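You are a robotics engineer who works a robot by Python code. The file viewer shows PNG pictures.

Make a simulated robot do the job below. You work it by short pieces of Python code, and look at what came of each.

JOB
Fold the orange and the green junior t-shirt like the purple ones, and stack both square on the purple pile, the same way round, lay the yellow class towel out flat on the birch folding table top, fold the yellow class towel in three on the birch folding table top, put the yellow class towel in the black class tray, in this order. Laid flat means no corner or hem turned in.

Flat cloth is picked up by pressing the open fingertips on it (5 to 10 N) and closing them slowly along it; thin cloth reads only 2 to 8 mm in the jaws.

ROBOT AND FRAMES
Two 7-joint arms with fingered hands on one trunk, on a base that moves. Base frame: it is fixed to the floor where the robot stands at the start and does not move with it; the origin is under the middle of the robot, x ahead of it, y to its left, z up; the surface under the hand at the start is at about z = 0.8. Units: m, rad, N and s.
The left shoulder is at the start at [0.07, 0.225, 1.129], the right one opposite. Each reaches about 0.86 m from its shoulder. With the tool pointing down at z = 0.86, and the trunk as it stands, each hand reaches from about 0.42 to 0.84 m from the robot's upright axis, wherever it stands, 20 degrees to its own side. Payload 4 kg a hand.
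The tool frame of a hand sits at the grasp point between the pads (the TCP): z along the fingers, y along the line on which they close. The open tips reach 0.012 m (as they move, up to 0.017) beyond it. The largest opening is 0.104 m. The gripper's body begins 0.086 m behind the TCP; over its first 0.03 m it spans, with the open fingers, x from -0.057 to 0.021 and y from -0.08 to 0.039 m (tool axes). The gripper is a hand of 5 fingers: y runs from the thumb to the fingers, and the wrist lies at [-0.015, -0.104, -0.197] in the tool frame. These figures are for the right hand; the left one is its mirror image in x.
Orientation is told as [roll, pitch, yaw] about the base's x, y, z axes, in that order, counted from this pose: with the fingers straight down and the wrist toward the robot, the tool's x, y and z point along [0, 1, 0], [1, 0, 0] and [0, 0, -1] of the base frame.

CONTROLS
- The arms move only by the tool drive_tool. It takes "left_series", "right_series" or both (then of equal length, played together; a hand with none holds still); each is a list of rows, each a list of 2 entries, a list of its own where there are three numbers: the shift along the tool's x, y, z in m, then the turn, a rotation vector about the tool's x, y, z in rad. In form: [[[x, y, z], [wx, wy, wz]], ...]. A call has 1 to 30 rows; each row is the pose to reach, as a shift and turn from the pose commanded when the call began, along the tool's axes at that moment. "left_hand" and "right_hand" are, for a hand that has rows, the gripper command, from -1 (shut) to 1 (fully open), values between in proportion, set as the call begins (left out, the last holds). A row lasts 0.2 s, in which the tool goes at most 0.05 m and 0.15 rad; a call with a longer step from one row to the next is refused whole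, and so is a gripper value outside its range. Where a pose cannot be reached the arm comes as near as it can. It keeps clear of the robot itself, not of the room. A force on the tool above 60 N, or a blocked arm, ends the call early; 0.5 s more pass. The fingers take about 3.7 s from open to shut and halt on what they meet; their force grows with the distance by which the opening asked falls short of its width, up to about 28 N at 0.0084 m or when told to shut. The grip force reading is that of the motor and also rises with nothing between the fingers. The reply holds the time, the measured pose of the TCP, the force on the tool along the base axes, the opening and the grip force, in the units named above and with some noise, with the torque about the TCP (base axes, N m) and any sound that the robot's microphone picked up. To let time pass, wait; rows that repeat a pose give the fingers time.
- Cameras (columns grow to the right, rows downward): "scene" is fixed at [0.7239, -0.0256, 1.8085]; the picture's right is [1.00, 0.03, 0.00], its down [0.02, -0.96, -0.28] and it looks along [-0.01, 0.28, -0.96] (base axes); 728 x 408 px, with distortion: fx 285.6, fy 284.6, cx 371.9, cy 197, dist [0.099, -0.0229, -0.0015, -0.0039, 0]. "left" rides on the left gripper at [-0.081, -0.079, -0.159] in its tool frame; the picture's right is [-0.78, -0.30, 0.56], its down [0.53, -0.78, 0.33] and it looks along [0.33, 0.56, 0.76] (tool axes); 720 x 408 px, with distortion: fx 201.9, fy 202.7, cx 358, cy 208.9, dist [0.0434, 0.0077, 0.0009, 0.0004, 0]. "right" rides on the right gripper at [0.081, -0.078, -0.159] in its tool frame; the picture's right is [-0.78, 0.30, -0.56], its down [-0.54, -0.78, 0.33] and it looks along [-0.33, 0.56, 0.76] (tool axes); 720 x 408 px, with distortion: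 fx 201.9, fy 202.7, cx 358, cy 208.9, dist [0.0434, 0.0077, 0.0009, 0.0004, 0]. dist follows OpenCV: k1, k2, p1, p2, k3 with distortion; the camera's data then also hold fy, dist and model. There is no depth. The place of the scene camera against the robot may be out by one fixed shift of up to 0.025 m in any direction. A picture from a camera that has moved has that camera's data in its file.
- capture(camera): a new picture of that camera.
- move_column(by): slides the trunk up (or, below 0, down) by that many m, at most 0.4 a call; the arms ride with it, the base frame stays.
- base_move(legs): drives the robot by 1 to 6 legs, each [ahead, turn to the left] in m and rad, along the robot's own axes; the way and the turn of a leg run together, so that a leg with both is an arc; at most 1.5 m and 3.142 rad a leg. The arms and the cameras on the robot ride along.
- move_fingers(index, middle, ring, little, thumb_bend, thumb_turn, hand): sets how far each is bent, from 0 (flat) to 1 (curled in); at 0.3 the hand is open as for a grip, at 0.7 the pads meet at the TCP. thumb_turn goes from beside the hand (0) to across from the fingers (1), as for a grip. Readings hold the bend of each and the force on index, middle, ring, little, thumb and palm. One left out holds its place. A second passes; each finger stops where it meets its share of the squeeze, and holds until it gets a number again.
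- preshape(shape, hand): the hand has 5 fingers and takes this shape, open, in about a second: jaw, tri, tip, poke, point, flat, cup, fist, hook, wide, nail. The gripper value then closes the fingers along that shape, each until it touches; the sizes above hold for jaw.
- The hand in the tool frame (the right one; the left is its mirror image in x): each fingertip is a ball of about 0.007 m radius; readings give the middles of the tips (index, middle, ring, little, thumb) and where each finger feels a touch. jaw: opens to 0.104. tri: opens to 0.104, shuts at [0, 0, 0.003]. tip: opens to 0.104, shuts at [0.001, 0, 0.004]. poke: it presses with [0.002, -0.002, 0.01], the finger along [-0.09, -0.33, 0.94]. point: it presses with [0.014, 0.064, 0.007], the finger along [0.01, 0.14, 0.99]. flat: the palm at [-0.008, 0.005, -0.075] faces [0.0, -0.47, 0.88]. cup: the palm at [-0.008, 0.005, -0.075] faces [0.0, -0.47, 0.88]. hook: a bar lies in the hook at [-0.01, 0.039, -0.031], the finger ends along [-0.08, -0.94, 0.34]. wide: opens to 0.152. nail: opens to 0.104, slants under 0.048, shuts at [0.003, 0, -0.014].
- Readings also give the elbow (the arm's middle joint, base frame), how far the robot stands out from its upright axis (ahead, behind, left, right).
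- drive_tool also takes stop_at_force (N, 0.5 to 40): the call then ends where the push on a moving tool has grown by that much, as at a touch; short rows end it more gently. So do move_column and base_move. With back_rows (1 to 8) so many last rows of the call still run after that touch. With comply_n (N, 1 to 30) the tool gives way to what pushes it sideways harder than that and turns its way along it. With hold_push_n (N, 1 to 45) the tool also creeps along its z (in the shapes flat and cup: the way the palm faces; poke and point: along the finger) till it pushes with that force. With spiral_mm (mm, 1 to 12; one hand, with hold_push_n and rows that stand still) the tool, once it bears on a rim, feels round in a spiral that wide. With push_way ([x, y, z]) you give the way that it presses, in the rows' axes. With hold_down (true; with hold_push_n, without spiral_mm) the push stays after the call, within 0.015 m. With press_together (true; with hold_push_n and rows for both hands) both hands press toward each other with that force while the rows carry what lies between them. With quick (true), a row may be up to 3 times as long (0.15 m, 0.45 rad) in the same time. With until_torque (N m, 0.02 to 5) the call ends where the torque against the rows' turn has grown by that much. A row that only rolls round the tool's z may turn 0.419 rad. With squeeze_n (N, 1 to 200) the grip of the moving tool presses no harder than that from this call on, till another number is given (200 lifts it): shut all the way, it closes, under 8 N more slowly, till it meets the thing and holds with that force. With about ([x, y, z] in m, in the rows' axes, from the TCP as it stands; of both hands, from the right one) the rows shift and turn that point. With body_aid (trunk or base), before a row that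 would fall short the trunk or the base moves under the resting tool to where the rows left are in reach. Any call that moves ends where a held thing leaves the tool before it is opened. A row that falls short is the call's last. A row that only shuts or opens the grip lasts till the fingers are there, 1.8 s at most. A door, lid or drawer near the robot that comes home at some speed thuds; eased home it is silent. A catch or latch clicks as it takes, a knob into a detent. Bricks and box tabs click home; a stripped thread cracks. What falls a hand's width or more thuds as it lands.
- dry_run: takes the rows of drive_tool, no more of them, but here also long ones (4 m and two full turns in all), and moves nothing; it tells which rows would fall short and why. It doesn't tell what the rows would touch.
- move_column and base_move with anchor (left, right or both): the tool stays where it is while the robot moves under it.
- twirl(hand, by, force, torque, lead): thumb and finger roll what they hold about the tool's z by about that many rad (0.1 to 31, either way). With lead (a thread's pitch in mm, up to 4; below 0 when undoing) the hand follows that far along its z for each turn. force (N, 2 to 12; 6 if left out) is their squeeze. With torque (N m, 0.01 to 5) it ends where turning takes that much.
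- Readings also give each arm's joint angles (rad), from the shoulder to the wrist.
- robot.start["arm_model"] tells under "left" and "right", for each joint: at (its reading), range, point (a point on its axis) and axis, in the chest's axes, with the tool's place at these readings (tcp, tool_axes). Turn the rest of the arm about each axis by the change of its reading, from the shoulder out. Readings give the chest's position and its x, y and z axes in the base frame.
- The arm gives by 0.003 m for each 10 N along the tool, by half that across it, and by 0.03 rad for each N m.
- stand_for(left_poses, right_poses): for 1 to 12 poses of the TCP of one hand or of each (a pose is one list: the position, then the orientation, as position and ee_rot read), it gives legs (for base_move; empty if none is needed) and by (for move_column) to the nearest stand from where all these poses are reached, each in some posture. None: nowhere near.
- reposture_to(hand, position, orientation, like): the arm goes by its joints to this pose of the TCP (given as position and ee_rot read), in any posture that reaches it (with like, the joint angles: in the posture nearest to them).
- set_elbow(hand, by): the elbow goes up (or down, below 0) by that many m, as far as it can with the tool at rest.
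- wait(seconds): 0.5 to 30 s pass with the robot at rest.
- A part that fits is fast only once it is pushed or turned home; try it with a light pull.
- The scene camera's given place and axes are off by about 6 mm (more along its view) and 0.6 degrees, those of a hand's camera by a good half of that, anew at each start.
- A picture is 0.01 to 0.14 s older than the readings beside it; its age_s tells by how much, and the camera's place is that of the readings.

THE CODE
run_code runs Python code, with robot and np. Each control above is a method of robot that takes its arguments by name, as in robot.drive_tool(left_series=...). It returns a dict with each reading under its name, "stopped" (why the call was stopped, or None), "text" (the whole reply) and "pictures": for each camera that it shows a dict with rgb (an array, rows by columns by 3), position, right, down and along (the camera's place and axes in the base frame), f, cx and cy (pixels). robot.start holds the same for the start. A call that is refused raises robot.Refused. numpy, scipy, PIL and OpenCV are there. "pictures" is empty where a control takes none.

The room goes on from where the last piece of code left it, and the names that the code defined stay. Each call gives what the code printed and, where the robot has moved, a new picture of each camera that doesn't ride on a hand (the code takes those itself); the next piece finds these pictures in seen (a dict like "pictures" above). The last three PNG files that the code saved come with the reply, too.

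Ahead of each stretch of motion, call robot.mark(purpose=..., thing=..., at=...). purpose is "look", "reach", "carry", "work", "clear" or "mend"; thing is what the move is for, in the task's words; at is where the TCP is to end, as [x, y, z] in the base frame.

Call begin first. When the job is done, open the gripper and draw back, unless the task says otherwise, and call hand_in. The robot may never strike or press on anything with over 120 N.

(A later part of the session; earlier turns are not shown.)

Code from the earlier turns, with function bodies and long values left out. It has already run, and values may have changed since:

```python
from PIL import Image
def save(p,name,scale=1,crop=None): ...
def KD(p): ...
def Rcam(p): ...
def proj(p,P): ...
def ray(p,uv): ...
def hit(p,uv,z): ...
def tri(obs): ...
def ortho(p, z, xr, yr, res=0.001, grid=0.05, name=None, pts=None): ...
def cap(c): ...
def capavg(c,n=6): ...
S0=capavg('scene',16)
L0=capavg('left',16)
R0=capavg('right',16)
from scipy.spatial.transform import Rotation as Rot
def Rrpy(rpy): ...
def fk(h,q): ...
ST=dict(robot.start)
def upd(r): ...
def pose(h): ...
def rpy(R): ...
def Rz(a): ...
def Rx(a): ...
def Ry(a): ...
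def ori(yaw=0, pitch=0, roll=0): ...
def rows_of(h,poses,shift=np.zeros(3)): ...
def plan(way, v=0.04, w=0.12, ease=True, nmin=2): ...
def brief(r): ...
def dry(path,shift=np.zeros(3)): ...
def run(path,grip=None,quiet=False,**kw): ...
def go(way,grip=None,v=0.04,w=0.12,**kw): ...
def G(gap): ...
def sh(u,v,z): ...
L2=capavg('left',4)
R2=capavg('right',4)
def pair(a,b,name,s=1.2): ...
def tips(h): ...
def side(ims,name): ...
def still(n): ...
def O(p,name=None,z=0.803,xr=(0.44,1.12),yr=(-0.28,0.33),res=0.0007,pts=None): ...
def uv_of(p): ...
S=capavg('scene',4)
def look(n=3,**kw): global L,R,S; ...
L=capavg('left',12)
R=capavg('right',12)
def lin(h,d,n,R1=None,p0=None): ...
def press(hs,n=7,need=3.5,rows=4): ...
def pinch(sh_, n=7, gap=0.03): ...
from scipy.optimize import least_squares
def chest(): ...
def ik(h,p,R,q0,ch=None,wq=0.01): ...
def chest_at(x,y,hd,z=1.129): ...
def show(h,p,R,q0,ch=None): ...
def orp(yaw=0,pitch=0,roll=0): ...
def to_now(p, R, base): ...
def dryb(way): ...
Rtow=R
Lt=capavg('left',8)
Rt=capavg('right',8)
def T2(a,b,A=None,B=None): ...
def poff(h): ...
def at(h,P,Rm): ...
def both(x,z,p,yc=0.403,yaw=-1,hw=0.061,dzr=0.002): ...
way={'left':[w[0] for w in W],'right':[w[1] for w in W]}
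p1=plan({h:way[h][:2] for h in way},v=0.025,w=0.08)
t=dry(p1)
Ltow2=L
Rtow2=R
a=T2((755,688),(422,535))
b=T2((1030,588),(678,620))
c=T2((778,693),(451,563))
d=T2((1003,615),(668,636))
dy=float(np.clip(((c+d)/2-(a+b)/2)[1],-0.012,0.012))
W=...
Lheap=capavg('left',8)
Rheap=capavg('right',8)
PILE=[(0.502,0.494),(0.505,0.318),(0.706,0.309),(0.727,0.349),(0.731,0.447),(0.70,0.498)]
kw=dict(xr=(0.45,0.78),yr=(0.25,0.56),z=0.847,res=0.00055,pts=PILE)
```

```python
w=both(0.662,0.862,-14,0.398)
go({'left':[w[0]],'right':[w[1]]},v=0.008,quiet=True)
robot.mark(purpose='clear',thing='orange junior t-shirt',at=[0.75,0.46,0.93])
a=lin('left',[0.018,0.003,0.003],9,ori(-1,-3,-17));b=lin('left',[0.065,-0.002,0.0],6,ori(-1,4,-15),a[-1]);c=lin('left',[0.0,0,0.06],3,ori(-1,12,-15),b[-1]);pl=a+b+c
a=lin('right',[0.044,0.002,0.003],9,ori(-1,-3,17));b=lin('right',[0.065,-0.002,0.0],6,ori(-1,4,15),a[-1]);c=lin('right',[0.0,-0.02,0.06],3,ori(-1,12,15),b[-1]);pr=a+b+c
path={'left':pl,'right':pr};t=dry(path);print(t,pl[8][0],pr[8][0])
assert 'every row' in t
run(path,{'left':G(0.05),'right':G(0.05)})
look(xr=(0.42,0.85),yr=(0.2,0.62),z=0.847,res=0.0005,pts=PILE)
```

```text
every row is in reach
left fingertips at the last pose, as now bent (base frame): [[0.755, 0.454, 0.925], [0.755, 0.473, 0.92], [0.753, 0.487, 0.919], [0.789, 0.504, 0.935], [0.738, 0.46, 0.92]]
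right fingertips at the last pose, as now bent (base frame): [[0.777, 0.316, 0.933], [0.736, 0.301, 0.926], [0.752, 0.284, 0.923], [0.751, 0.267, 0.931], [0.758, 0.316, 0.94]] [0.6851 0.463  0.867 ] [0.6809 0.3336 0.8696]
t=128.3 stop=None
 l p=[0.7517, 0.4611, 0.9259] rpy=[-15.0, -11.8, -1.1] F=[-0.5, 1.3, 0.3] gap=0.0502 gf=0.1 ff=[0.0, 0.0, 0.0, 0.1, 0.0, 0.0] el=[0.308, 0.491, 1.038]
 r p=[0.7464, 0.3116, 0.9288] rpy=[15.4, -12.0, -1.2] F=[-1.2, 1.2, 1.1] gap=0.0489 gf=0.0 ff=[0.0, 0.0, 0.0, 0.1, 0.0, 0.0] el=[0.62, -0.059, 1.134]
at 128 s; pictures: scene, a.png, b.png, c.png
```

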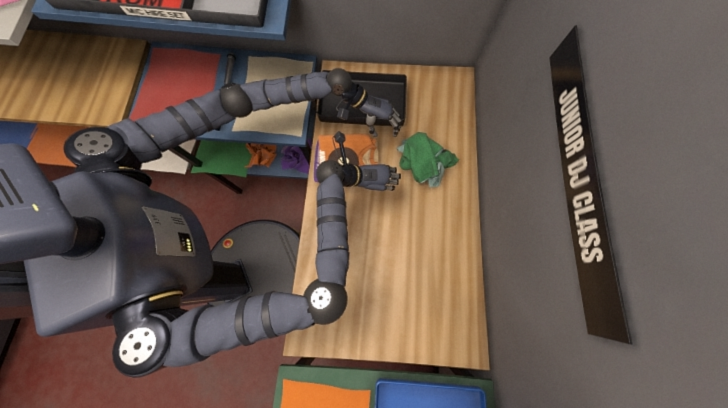

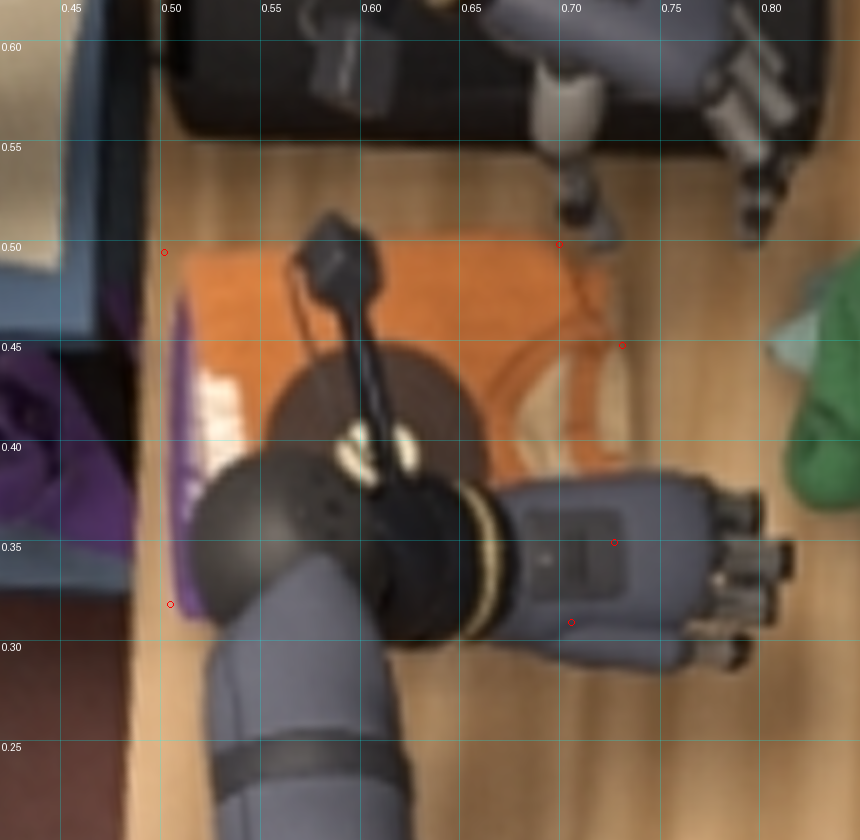

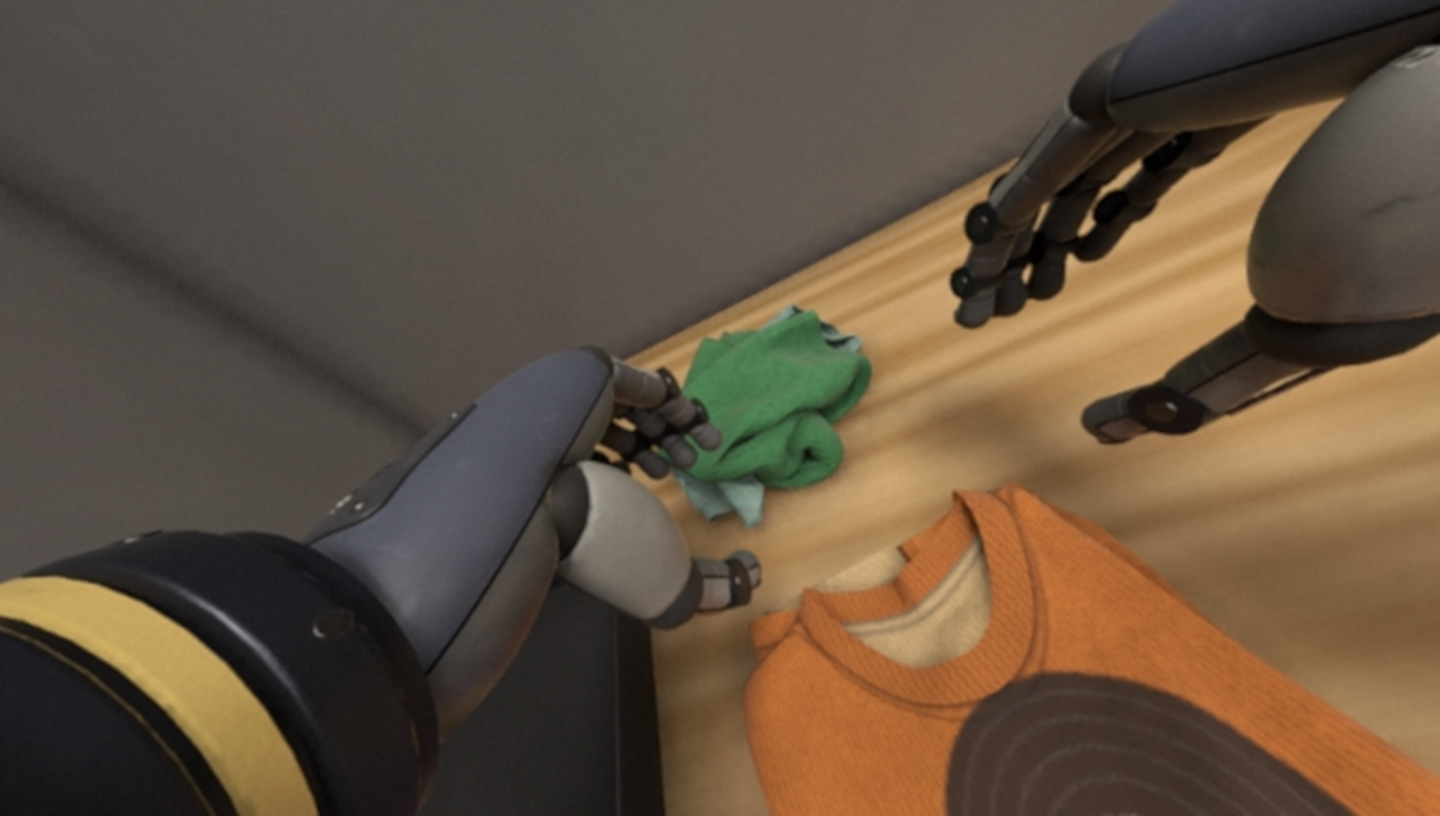

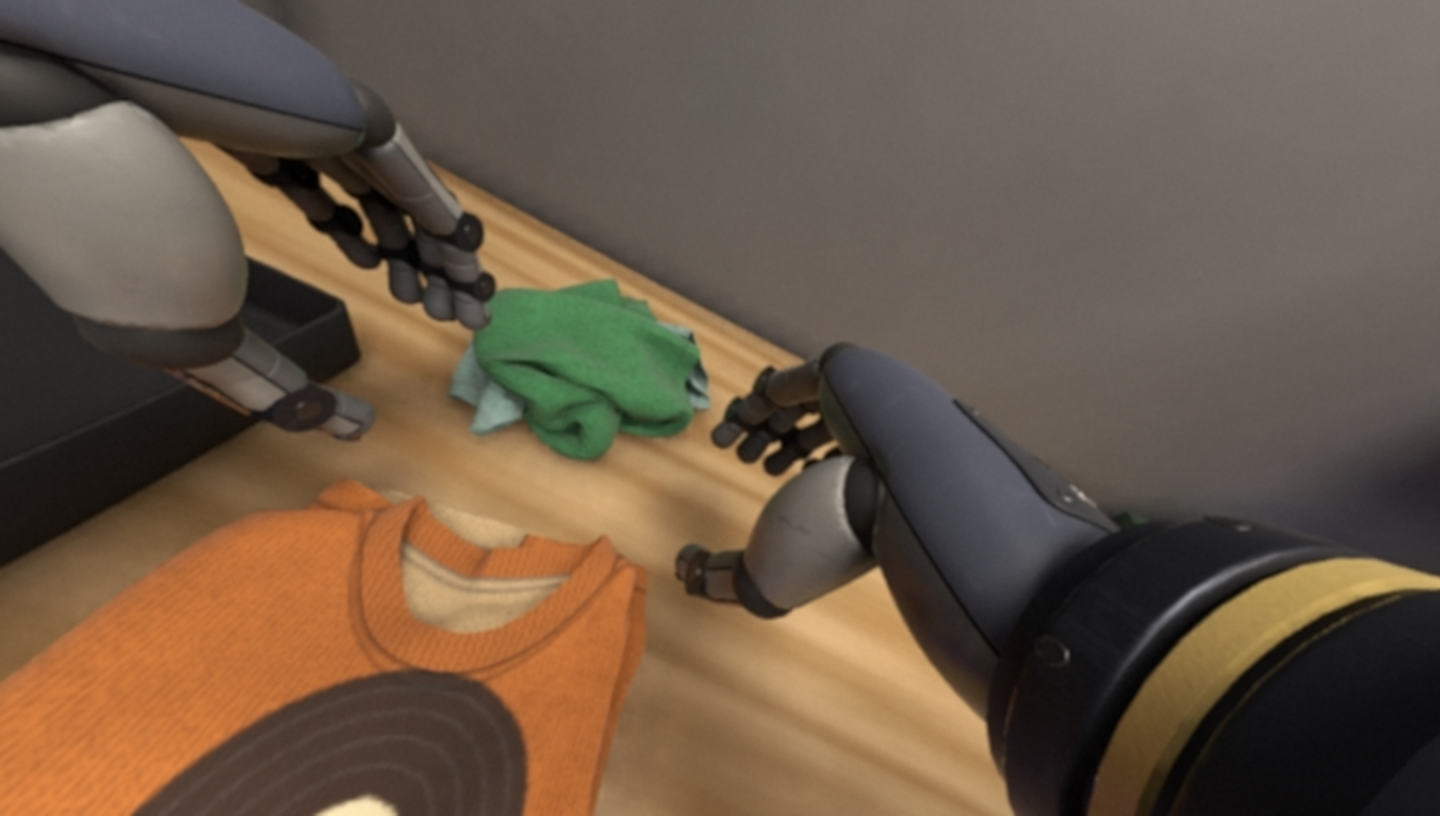

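```python
L=capavg('left',16);R=capavg('right',16);S=capavg('scene',16)
def crop(p,box,w=900,g=1.0):
    im=Image.fromarray((255*(p['rgb']/255.)**g).astype(np.uint8)).crop(box);s=w/im.width
    return im.resize((w,int(im.height*s)),Image.BICUBIC)
side([crop(Lheap,(245,10,400,170),g=0.8),crop(Rheap,(280,0,440,130),g=0.8)],'a.png')
side([crop(L,(320,140,450,275),g=0.8),crop(R,(215,125,365,240),g=0.8)],'b.png')
ortho(S,0.83,(0.78,1.08),(0.27,0.57),0.0003,name='c.png')
```

```text
at 128 s; pictures: a.png, b.png, c.png
```

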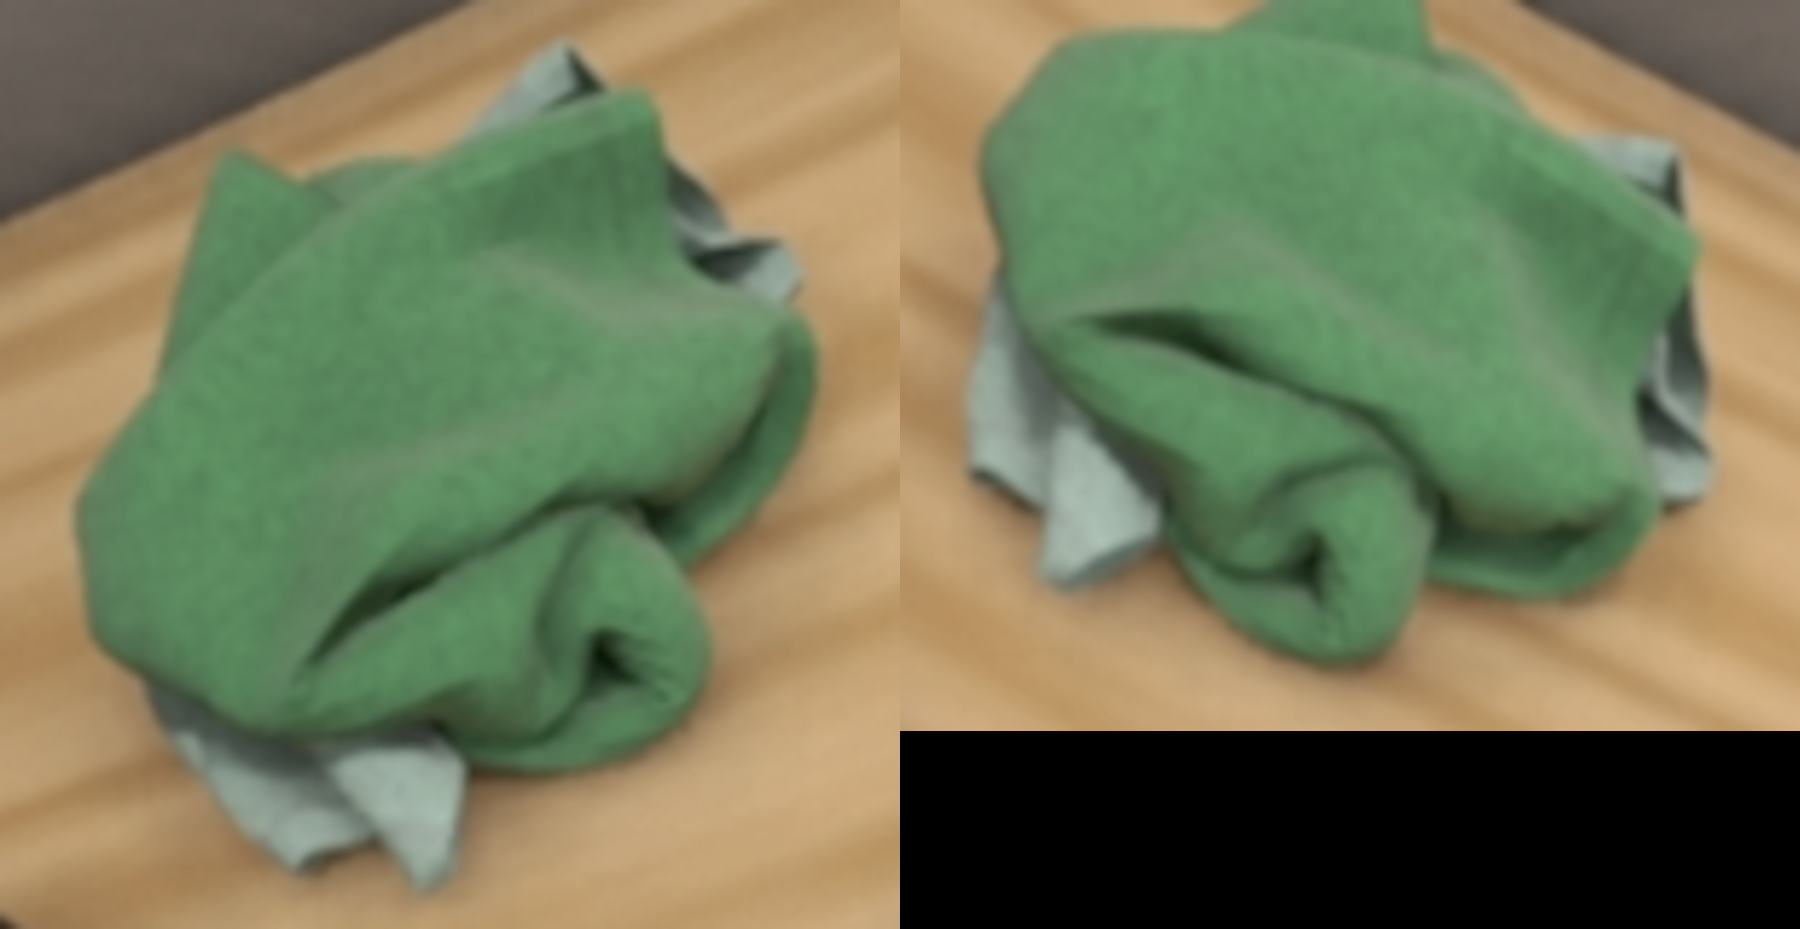

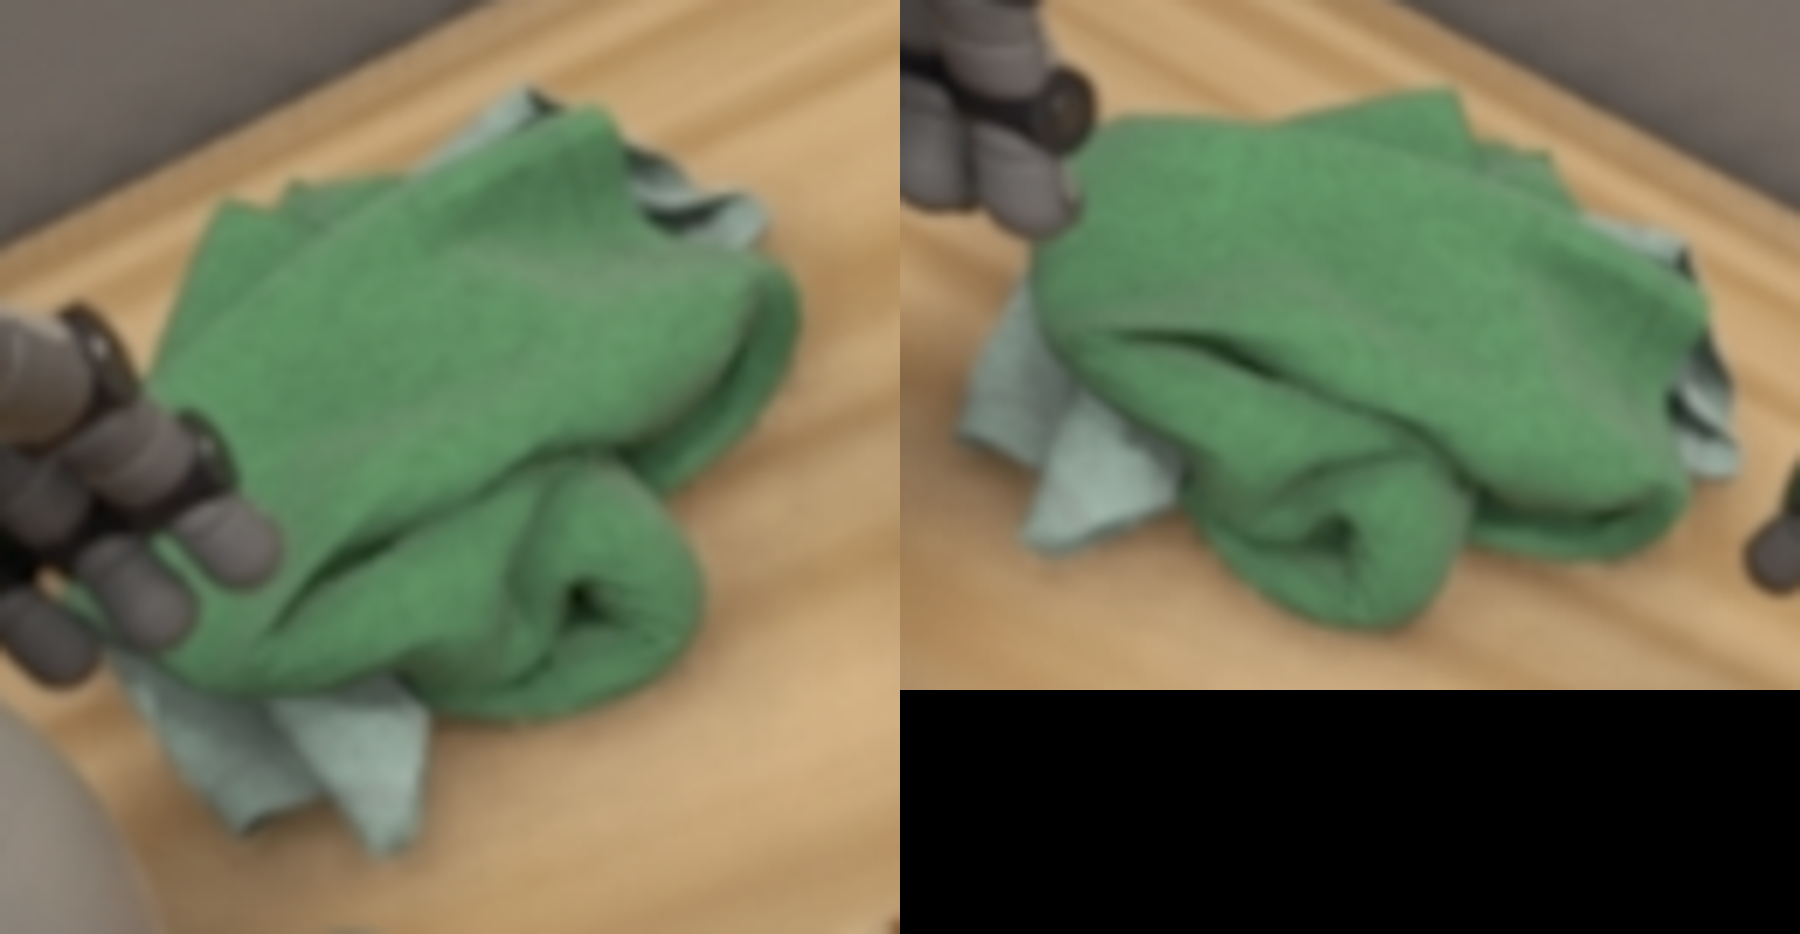

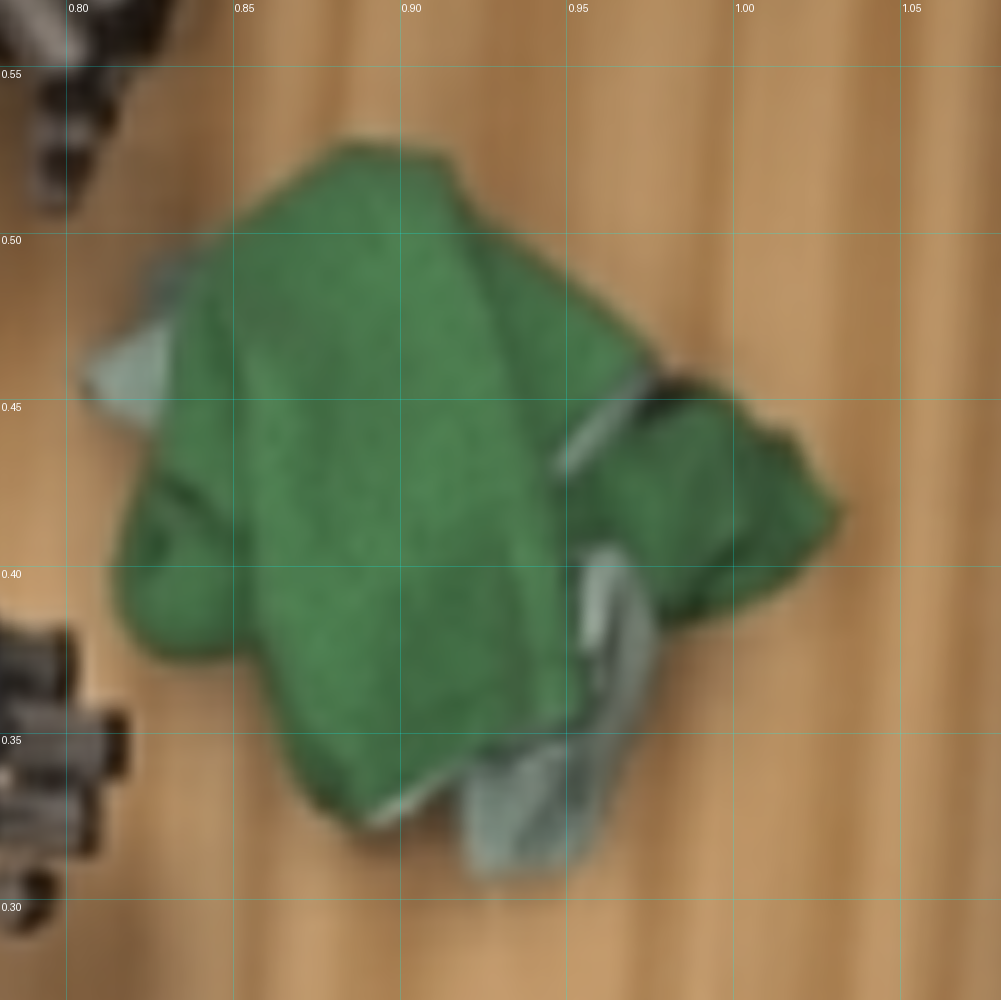

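```python
obs={
'sLT':[('S',S0,(1152,50)),('L',Lt,(475,280)),('R',Rt,(575,99)),('L',Ltow2,(551,45))],
'sLB':[('S',S0,(1100,117)),('L',Lt,(494,315)),('R',Rt,(561,136)),('L',Ltow2,(585,123)),('R',Rtow2,(755,67)),('L',L0,(369,45))],
'sRT':[('S',S0,(1263,688)),('L',Lt,(708,172)),('R',Rt,(816,211)),('R',Rtow2,(1171,150))],
'sRB':[('S',S0,(1175,667)),('L',Lt,(721,208)),('R',Rt,(800,247)),('R',Rtow2,(1111,215))],
'tFR':[('S',S0,(979,740)),('R',R0,(792,336)),('R',R2,(853,190))],
'tNR':[('S',S0,(567,711)),('R',R0,(659,736)),('R',Rtow,(662,704))],
'tFL':[('S',S0,(949,133)),('L',Lheap,(179,220)),('L',L0,(594,343))],
'c1':[('S',S0,(752,414)),('L',L0,(851,354)),('R',R0,(362,264))],
'c2':[('S',S0,(813,418)),('L',L0,(813,298)),('R',R0,(444,212))],
'ap':[('L',L0,(1087,325)),('R',R0,(473,461)),('L',L2,(815,373))],
'sl':[('L',L0,(1137,341)),('R',R0,(466,501)),('L',L2,(868,403))],
'rec':[('L',Lheap,(951,617)),('R',Rheap,(555,547))],
'rec2':[('L',Ltow2,(902,574)),('R',Rtow2,(587,528))],
'shf':[('L',Lt,(846,128)),('R',Rt,(918,283))],
'shw':[('L',Lt,(820,203)),('R',Rt,(865,320)),('R',Rtow2,(1178,326))],
'lsh':[('L',Ltow2,(927,803)),('R',Rtow2,(513,763)),('R',None,None)][:2],
}
def corr(p,x):
    q=dict(p);M=Rcam(p);M2=Rot.from_rotvec(x[:3]).as_matrix()@M
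    q['right'],q['down'],q['along']=M2;q['position']=p['position']+M.T@x[3:];return q
names=list(obs);X0=[tri([(p,np.array(uv)/2-0.25) for c,p,uv in obs[n]])[0] for n in names]
flat={'tFR':.801,'tNR':.801,'tFL':.801,'c1':.803,'c2':.803,'ap':.803,'sl':.803}
def res(x):
    C={'S':x[:6],'L':x[6:12],'R':x[12:18]};out=[]
    for i,n in enumerate(names):
        X=x[18+3*i:21+3*i]
        for c,p,uv in obs[n]: out+=list((proj(corr(p,C[c]),X)[0]-(np.array(uv)/2-0.25))/0.7)
        if n in flat: out.append((X[2]-flat[n])/0.001)
    out+=list(x[:3]/0.007)+list(x[3:6]/0.012)
    for k in(6,12): out+=list(x[k:k+3]/0.005)+list(x[k+3:k+6]/0.003)
    return np.array(out)
x0=np.r_[np.zeros(18),np.ravel(X0)];print(np.sqrt(np.mean(res(x0)**2)))
s=least_squares(res,x0,loss='soft_l1');print(np.sqrt(np.mean(res(s.x)**2)))
CAL={'scene':s.x[:6],'left':s.x[6:12],'right':s.x[12:18]}
for k,v in CAL.items(): print(k,np.round(np.degrees(v[:3]),2),np.round(v[3:]*1000,1))
for i,n in enumerate(names): print(n,np.round(s.x[18+3*i:21+3*i],3))
def cap(c): return corr(robot.capture(camera=c)['pictures'][c],CAL[c])
L=corr(L,CAL['left']);R=corr(R,CAL['right']);S=corr(S,CAL['scene']);S0c=corr(S0,CAL['scene'])
def TC(a,b):
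    X,e=tri([(L,np.array(a)/6.923+[320,140]-0.5),(R,(np.array(b)-[900,0])/6+[215,125]-0.5)]);print(np.round(X,4),e)
TC((385,852),(1035,548));TC((243,830),(960,435));TC((425,712),(1180,460));TC((525,90),(1685,238));TC((765,215),(1738,470));TC((605,108),(1700,300));TC((222,200),(1452,90))
```

```text
7.912002935732124
4.908085393769547
scene [-0.03  0.36 -0.22] [ 1.2 -0.8 15.9]
left [-0.16 -0.62 -0.12] [-0.4 -2.1  3.6]
right [0.22 0.32 0.12] [-1.3 -2.5 -1.6]
sLT [1.101 0.468 1.33 ]
sLB [1.103 0.468 1.247]
sRT [ 1.082 -0.088  1.331]
sRB [ 1.08  -0.088  1.251]
tFR [ 1.073 -0.255  0.801]
tNR [ 0.454 -0.236  0.801]
tFL [1.115 0.834 0.801]
c1 [0.726 0.236 0.803]
c2 [0.837 0.232 0.803]
ap [0.607 0.054 0.803]
sl [0.574 0.041 0.803]
rec [0.575 0.388 0.863]
rec2 [0.486 0.395 0.948]
shf [ 0.849 -0.267  1.176]
shw [ 1.065 -0.276  1.163]
lsh [0.548 0.409 0.364]
[0.8064 0.471  0.7981] [array([0.1, 0.4]), array([ 0.2, -0.3])]
[0.8216 0.499  0.8078] [array([0.1, 0.2]), array([ 0.1, -0.2])]
[0.8207 0.4472 0.8276] [array([-0.8, -2.6]), array([-1.8,  2.2])]
[0.9453 0.3592 0.8684] [array([-0.2, -0.5]), array([-0.3,  0.5])]
[0.9294 0.3115 0.8059] [array([-0.1, -0.2]), array([-0.1,  0.2])]
[0.9216 0.3475 0.8687] [array([-0. , -0.1]), array([-0.1,  0.1])]
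[0.9601 0.4406 0.8704] [array([0.1, 0.2]), array([ 0.1, -0.2])]
at 128 s; pictures: none, as the robot has not moved
```

```python
def report(x):
    C={'S':x[:6],'L':x[6:12],'R':x[12:18]};bad=[]
    for i,n in enumerate(names):
        X=x[18+3*i:21+3*i];e=[proj(corr(p,C[c]),X)[0]-(np.array(uv)/2-0.25) for c,p,uv in obs[n]]
        print(n,[(o[0],np.round(k,1).tolist()) for o,k in zip(obs[n],e)])
        bad+=[(n,j) for j,k in enumerate(e) if np.linalg.norm(k)>4]
    return bad
bad=report(s.x);print(bad)
for n,j in sorted(bad,key=lambda t:-t[1]):
    if len(obs[n])>2: obs[n].pop(j)
s=least_squares(res,s.x,loss='soft_l1');print(np.sqrt(np.mean(res(s.x)**2)));report(s.x)
CAL2={'scene':s.x[:6],'left':s.x[6:12],'right':s.x[12:18]}
for k,v in CAL2.items(): print(k,np.round(np.degrees(v[:3]),2),np.round(v[3:]*1000,1))
```

```text
sLT [('S', [-0.0, 0.1]), ('L', [0.5, -0.0]), ('R', [-0.0, -0.1]), ('L', [-0.3, 0.0])]
sLB [('S', [-0.0, 0.1]), ('L', [-0.7, 0.1]), ('R', [-0.2, 0.9]), ('L', [0.4, 0.1]), ('R', [-0.2, -2.3]), ('L', [0.2, -0.3])]
sRT [('S', [-0.1, 0.2]), ('L', [-0.6, -0.4]), ('R', [0.3, 0.2]), ('R', [-0.4, -0.2])]
sRB [('S', [0.2, -0.3]), ('L', [0.2, -0.7]), ('R', [0.6, -0.4]), ('R', [-0.2, 0.8])]
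tFR [('S', [-0.0, -0.6]), ('R', [0.1, -0.2]), ('R', [0.8, 0.2])]
tNR [('S', [-0.7, 0.4]), ('R', [-1.0, 1.2]), ('R', [0.2, -0.9])]
tFL [('S', [0.2, 0.1]), ('L', [0.3, -0.1]), ('L', [-29.5, 24.0])]
c1 [('S', [0.1, 0.0]), ('L', [-1.0, -0.0]), ('R', [-0.0, 0.7])]
c2 [('S', [0.5, -0.3]), ('L', [0.5, 0.3]), ('R', [0.0, -0.0])]
ap [('L', [0.3, 0.2]), ('R', [0.5, 0.6]), ('L', [-0.9, -0.0])]
sl [('L', [0.3, -0.5]), ('R', [-0.4, -1.1]), ('L', [0.1, 0.2])]
rec [('L', [0.0, -0.0]), ('R', [-0.0, 0.0])]
rec2 [('L', [0.0, -0.1]), ('R', [-0.1, 0.1])]
shf [('L', [0.2, 0.5]), ('R', [0.2, -0.5])]
shw [('L', [0.4, 0.9]), ('R', [0.0, -0.9]), ('R', [0.1, -0.0])]
lsh [('L', [0.1, -0.6]), ('R', [-0.4, 0.3])]
[('tFL', 2)]
0.7091009543713137
sLT [('S', [-0.0, 0.1]), ('L', [0.4, -0.0]), ('R', [-0.0, -0.1]), ('L', [-0.3, 0.0])]
sLB [('S', [-0.0, 0.1]), ('L', [-0.8, 0.2]), ('R', [-0.2, 0.9]), ('L', [0.4, 0.2]), ('R', [-0.1, -2.3]), ('L', [0.2, -0.3])]
sRT [('S', [-0.1, 0.2]), ('L', [-0.6, -0.4]), ('R', [0.3, 0.2]), ('R', [-0.4, -0.2])]
sRB [('S', [0.2, -0.3]), ('L', [0.1, -0.6]), ('R', [0.6, -0.4]), ('R', [-0.2, 0.8])]
tFR [('S', [-0.0, -0.6]), ('R', [0.0, -0.2]), ('R', [0.7, 0.2])]
tNR [('S', [-0.7, 0.3]), ('R', [-1.0, 1.3]), ('R', [0.3, -0.9])]
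tFL [('S', [0.2, 0.1]), ('L', [0.0, 0.1])]
c1 [('S', [0.1, 0.1]), ('L', [-1.1, 0.0]), ('R', [0.0, 0.7])]
c2 [('S', [0.5, -0.2]), ('L', [0.4, 0.4]), ('R', [0.0, 0.0])]
ap [('L', [0.3, 0.3]), ('R', [0.4, 0.7]), ('L', [-0.9, -0.1])]
sl [('L', [0.3, -0.4]), ('R', [-0.5, -1.0]), ('L', [0.1, 0.1])]
rec [('L', [0.0, -0.0]), ('R', [-0.0, 0.0])]
rec2 [('L', [0.0, -0.1]), ('R', [-0.0, 0.0])]
shf [('L', [0.2, 0.5]), ('R', [0.2, -0.6])]
shw [('L', [0.4, 1.0]), ('R', [0.1, -0.9]), ('R', [0.1, -0.0])]
lsh [('L', [0.1, -0.6]), ('R', [-0.4, 0.3])]
scene [-0.06  0.34 -0.21] [ 0.8 -0.1 15.5]
left [-0.22 -0.64 -0.12] [-0.3 -1.7  3.4]
right [0.19 0.28 0.11] [-1.4 -2.1 -1.8]
at 128 s; pictures: none, as the robot has not moved
```

```python
CAL=CAL2;S0c=corr(S0,CAL['scene'])
robot.mark(purpose='reach',thing='green junior t-shirt',at=[0.82,0.475,0.82])
r=upd(robot.base_move(legs=[[0.108,-0.28]]));brief(r);print(r['robot x, y, heading'])
for h in('left','right'): r=upd(robot.preshape(shape='tip',hand=h))
print(ST['left_fingertips'],ST['right_fingertips'],ST['left_finger_gap'])
print(ori(-90,0,20)[:,2])
oA=ori(-88,0,20);oB=ori(20,8,10)
way={'left':[([0.81,0.47,0.92],ori(-50,5,5)),([0.80,0.476,0.875],oA)],'right':[([0.92,0.26,0.93],ori(5,10,12)),([0.935,0.295,0.895],oB)]}
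full={'left':way['left']+[([0.822,0.475,0.813],oA)],'right':way['right']+[([0.945,0.32,0.82],oB)]}
t=dry(plan(full));print(t)
if 'every row' in t: go(way,{'left':G(0.062),'right':G(0.06)})
look(xr=(0.72,1.1),yr=(0.2,0.6),z=0.82,res=0.0005)
```

```text
t=130.2 stop=None
 l p=[0.9459, 0.3145, 0.9266] rpy=[-15.0, -11.8, -16.9] F=[0.5, 0.6, -1.1] gap=0.0502 gf=0.0 ff=[0.1, 0.0, 0.0, 0.0, 0.0, 0.1] el=[0.528, 0.464, 1.038]
 r p=[0.9003, 0.1714, 0.9299] rpy=[15.4, -12.0, -17.0] F=[0.3, 1.6, 1.2] gap=0.0489 gf=0.0 ff=[0.1, 0.0, 0.0, 0.0, 0.0, 0.0] el=[0.678, -0.151, 1.134]
[0.2329, 0.0681, 0.213]
[[-0.0004, 0.0536, 0.0041], [0.0089, -0.0044, -0.0469], [0.0248, -0.0067, -0.0548], [0.0365, -0.0082, -0.0626], [0.0011, -0.0606, 0.0013]] [[-0.0003, 0.0566, 0.0031], [-0.0089, -0.0042, -0.0421], [-0.0249, -0.0073, -0.0533], [-0.0369, -0.0079, -0.0576], [0.0001, -0.0594, 0.0019]] 0.1001
[ 3.42020143e-01  7.59437276e-17 -9.39692621e-01]
every row is in reach
left fingertips at the last pose, as now bent (base frame): [[0.825, 0.421, 0.81], [0.814, 0.479, 0.861], [0.826, 0.482, 0.874], [0.834, 0.483, 0.884], [0.82, 0.535, 0.812]]
right fingertips at the last pose, as now bent (base frame): [[0.997, 0.34, 0.825], [0.941, 0.301, 0.861], [0.944, 0.283, 0.868], [0.945, 0.272, 0.87], [0.89, 0.3, 0.811]]
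t=135.5 stop=None
 l p=[0.7995, 0.4761, 0.875] rpy=[20.2, 0.2, -88.0] F=[-0.1, -0.5, 1.2] gap=0.0627 gf=0.1 ff=[0.0, 0.0, 0.0, 0.2, 0.0, 0.0] el=[0.435, 0.558, 1.019]
 r p=[0.935, 0.295, 0.8957] rpy=[10.1, -7.9, 19.8] F=[-0.4, 1.9, 0.8] gap=0.0606 gf=0.0 ff=[0.1, 0.0, 0.0, 0.1, 0.0, 0.0] el=[0.669, -0.059, 1.104]
at 136 s; pictures: scene, a.png, b.png, c.png
```

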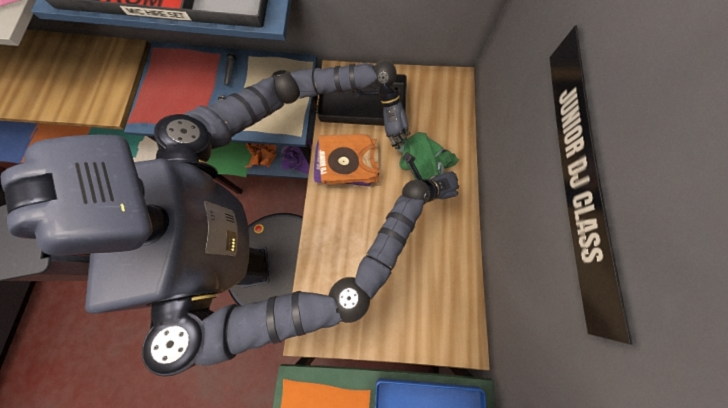

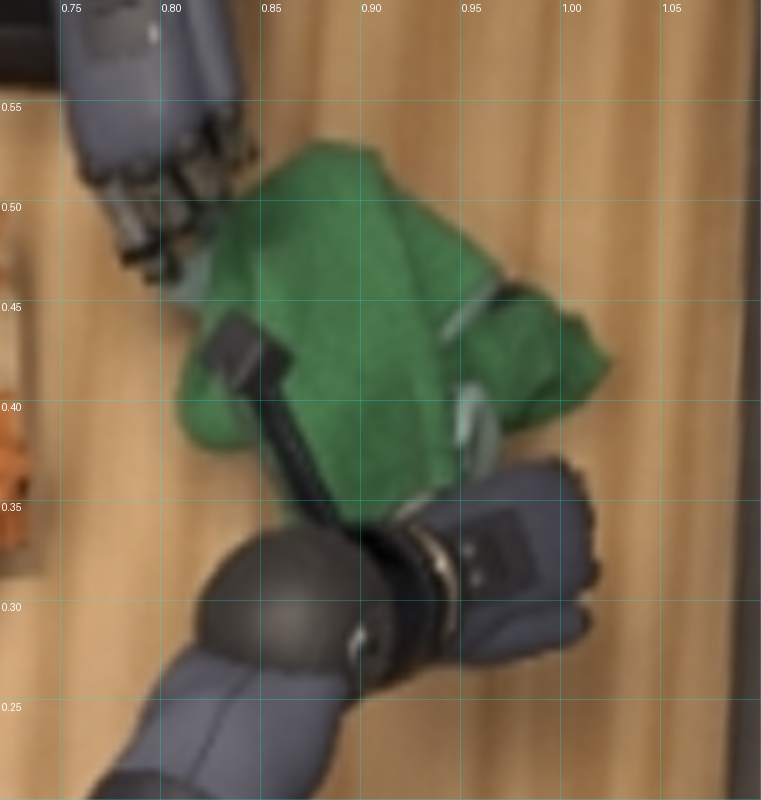

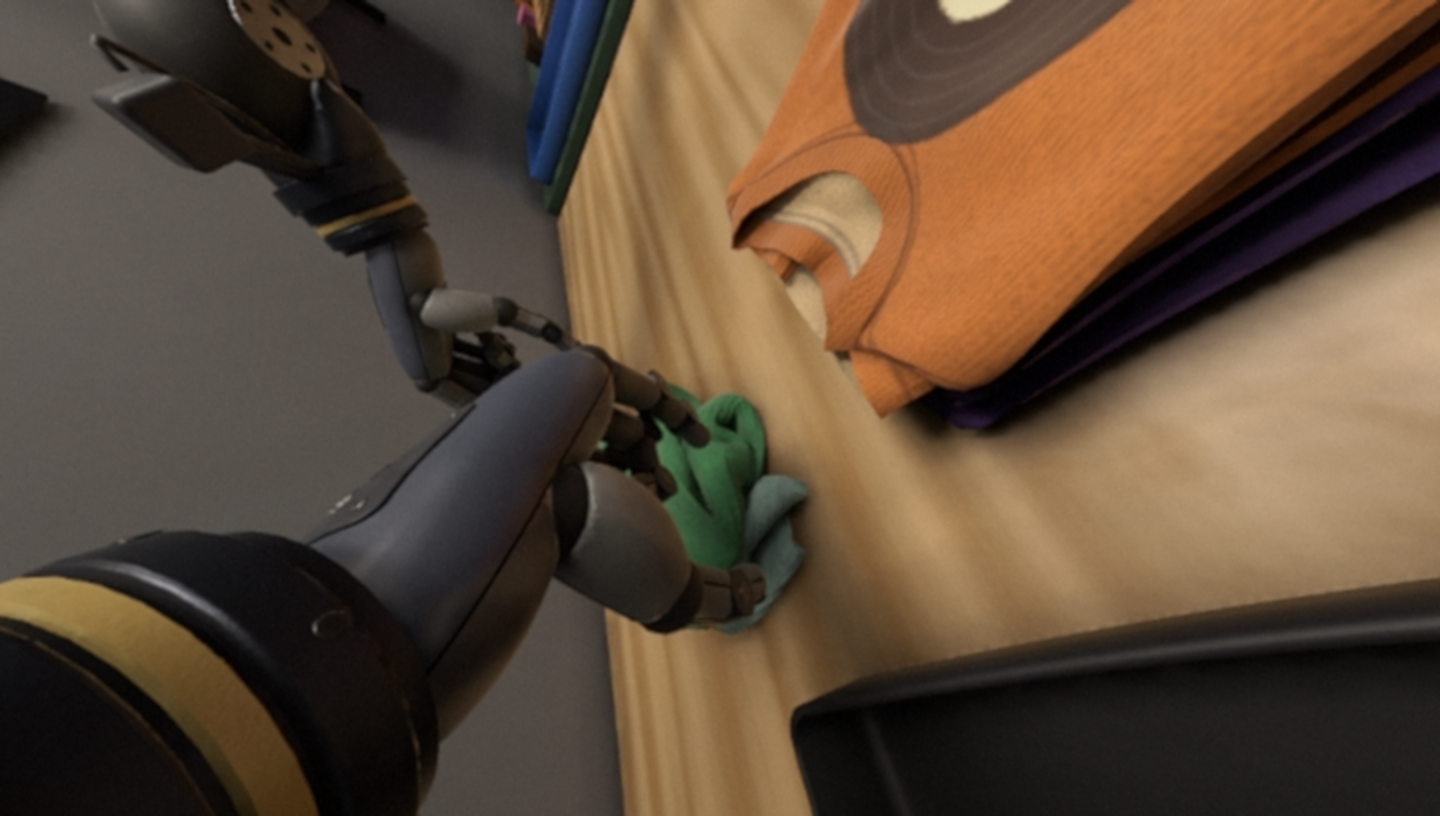

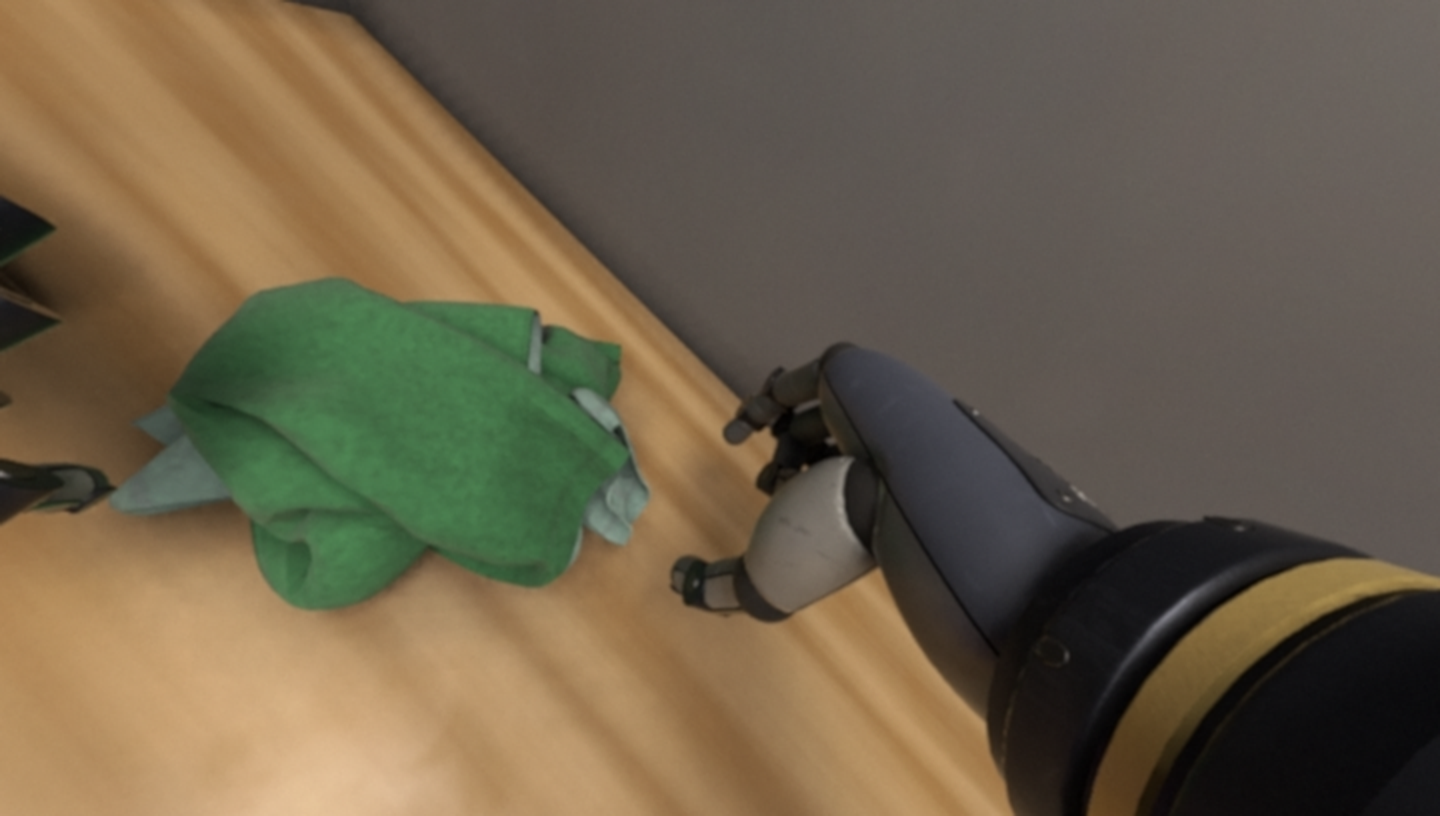

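```python
R=capavg('right',24);L=capavg('left',12)
side([crop(R,(220,130,340,300),w=800,g=0.75),crop(L,(310,180,430,330),w=800,g=0.7)],'a.png')
ortho(capavg('scene',12),0.85,(0.45,0.78),(0.25,0.56),0.0005,name='b.png',pts=[(x-0.005,y) for x,y in PILE])
```

```text
at 136 s; pictures: a.png, b.png
```

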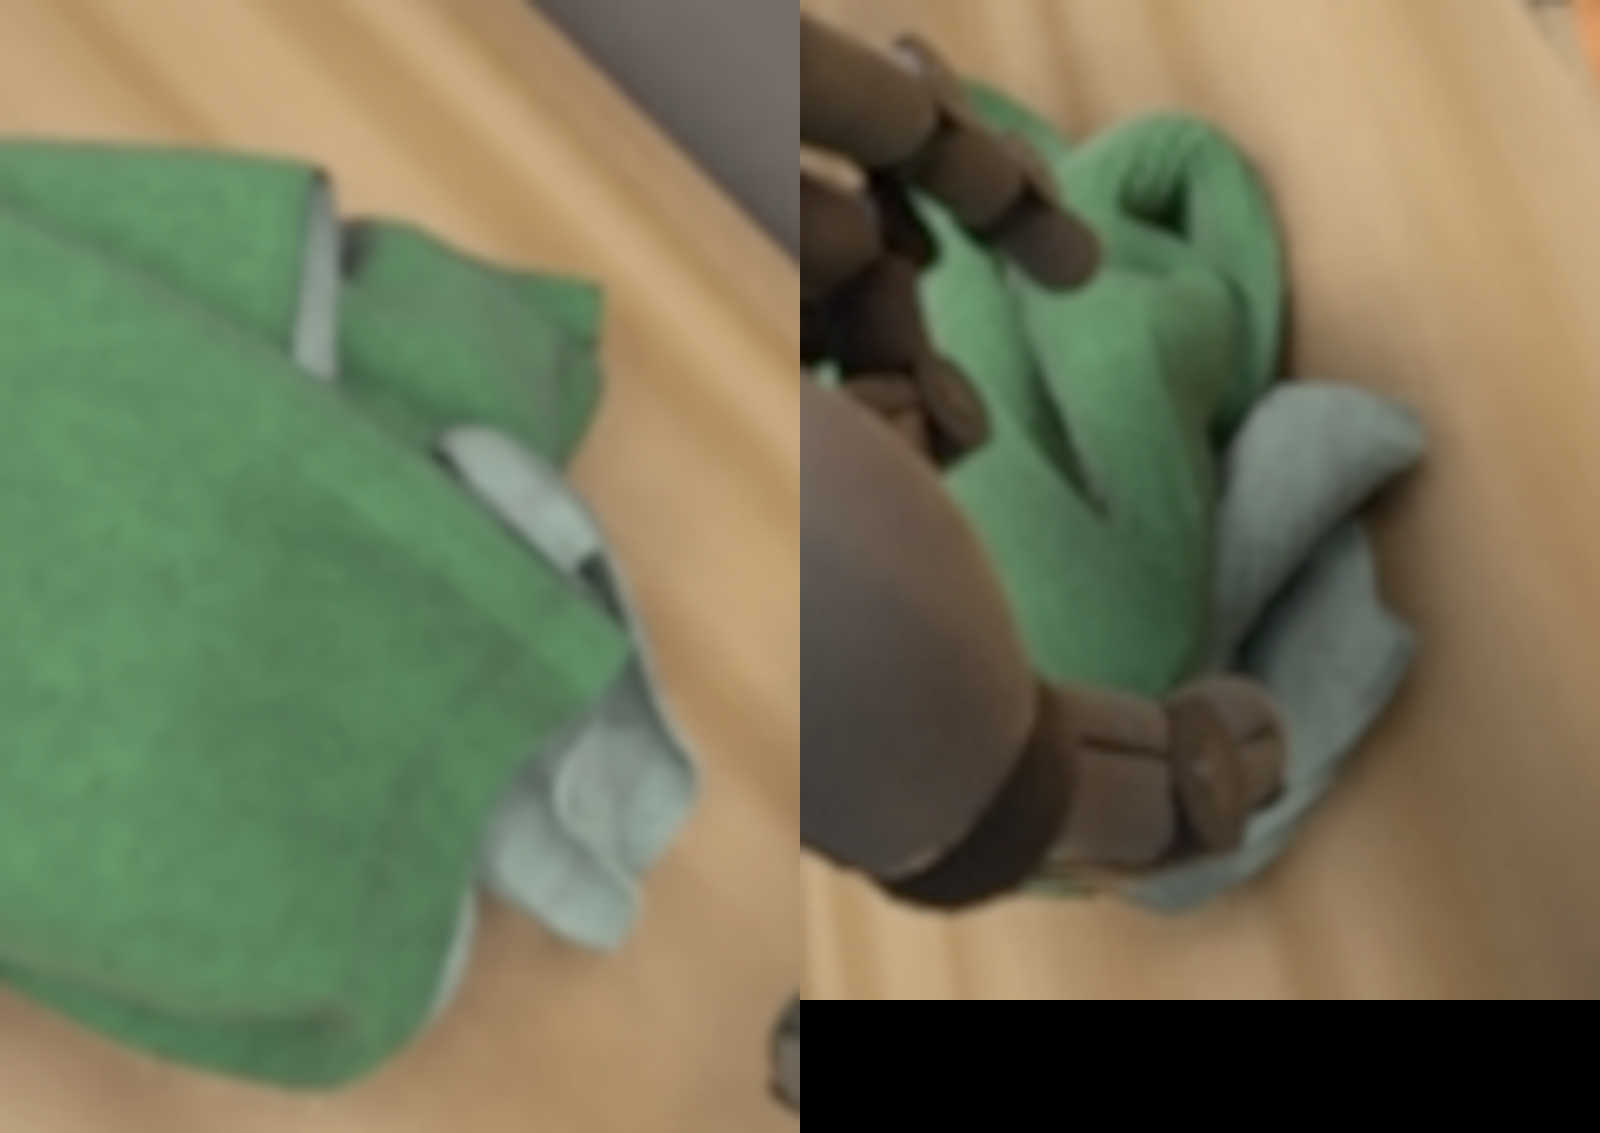

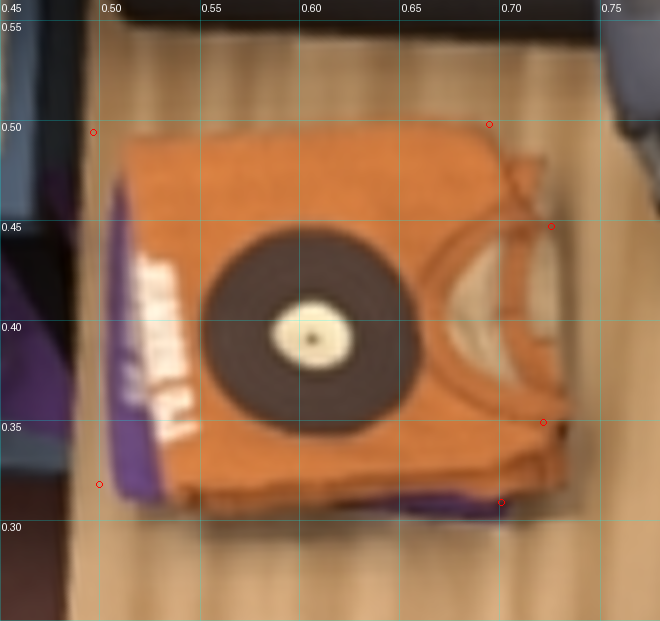

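```python
Lh=corr(Lheap,CAL['left']);Rh=corr(Rheap,CAL['right'])
def cp(uv,box,w): return np.array(uv)/(w/(box[2]-box[0]))+box[:2]-0.5
bR=(220,130,340,300);bL=(245,10,400,170);bRh=(280,0,440,130)
for n,a,b,c in [('corner',(630,645),(650,95),(797,248)),('Brim',(595,545),(565,40),(773,145)),('p2',(320,168),(230,152),None)]:
    o=[(R,cp(a,bR,800)),(Lh,cp(b,bL,900))]+([(Rh,cp(c,bRh,900))] if c else [])
    print(n,tri(o))
side([ortho(R,z,(0.86,1.0),(0.28,0.44),0.0003,grid=0.02) for z in (0.85,0.865)]+[ortho(S0c,0.865,(0.86,1.0),(0.28,0.44),0.0003,grid=0.02)],'a.png')
```

```text
corner (array([0.94054323, 0.3436042 , 0.85492988]), [array([0.2, 1.9]), array([-1.6, -0.8]), array([-0. ,  0.1])])
Brim (array([0.94161331, 0.35924885, 0.87060611]), [array([-0.2, -0.2]), array([-0.2, -0.6]), array([-0. ,  0.7])])
p2 (array([0.95777908, 0.43941778, 0.87130255]), [array([0. , 0.5]), array([-0.4, -0.3])])
at 136 s; pictures: a.png
```

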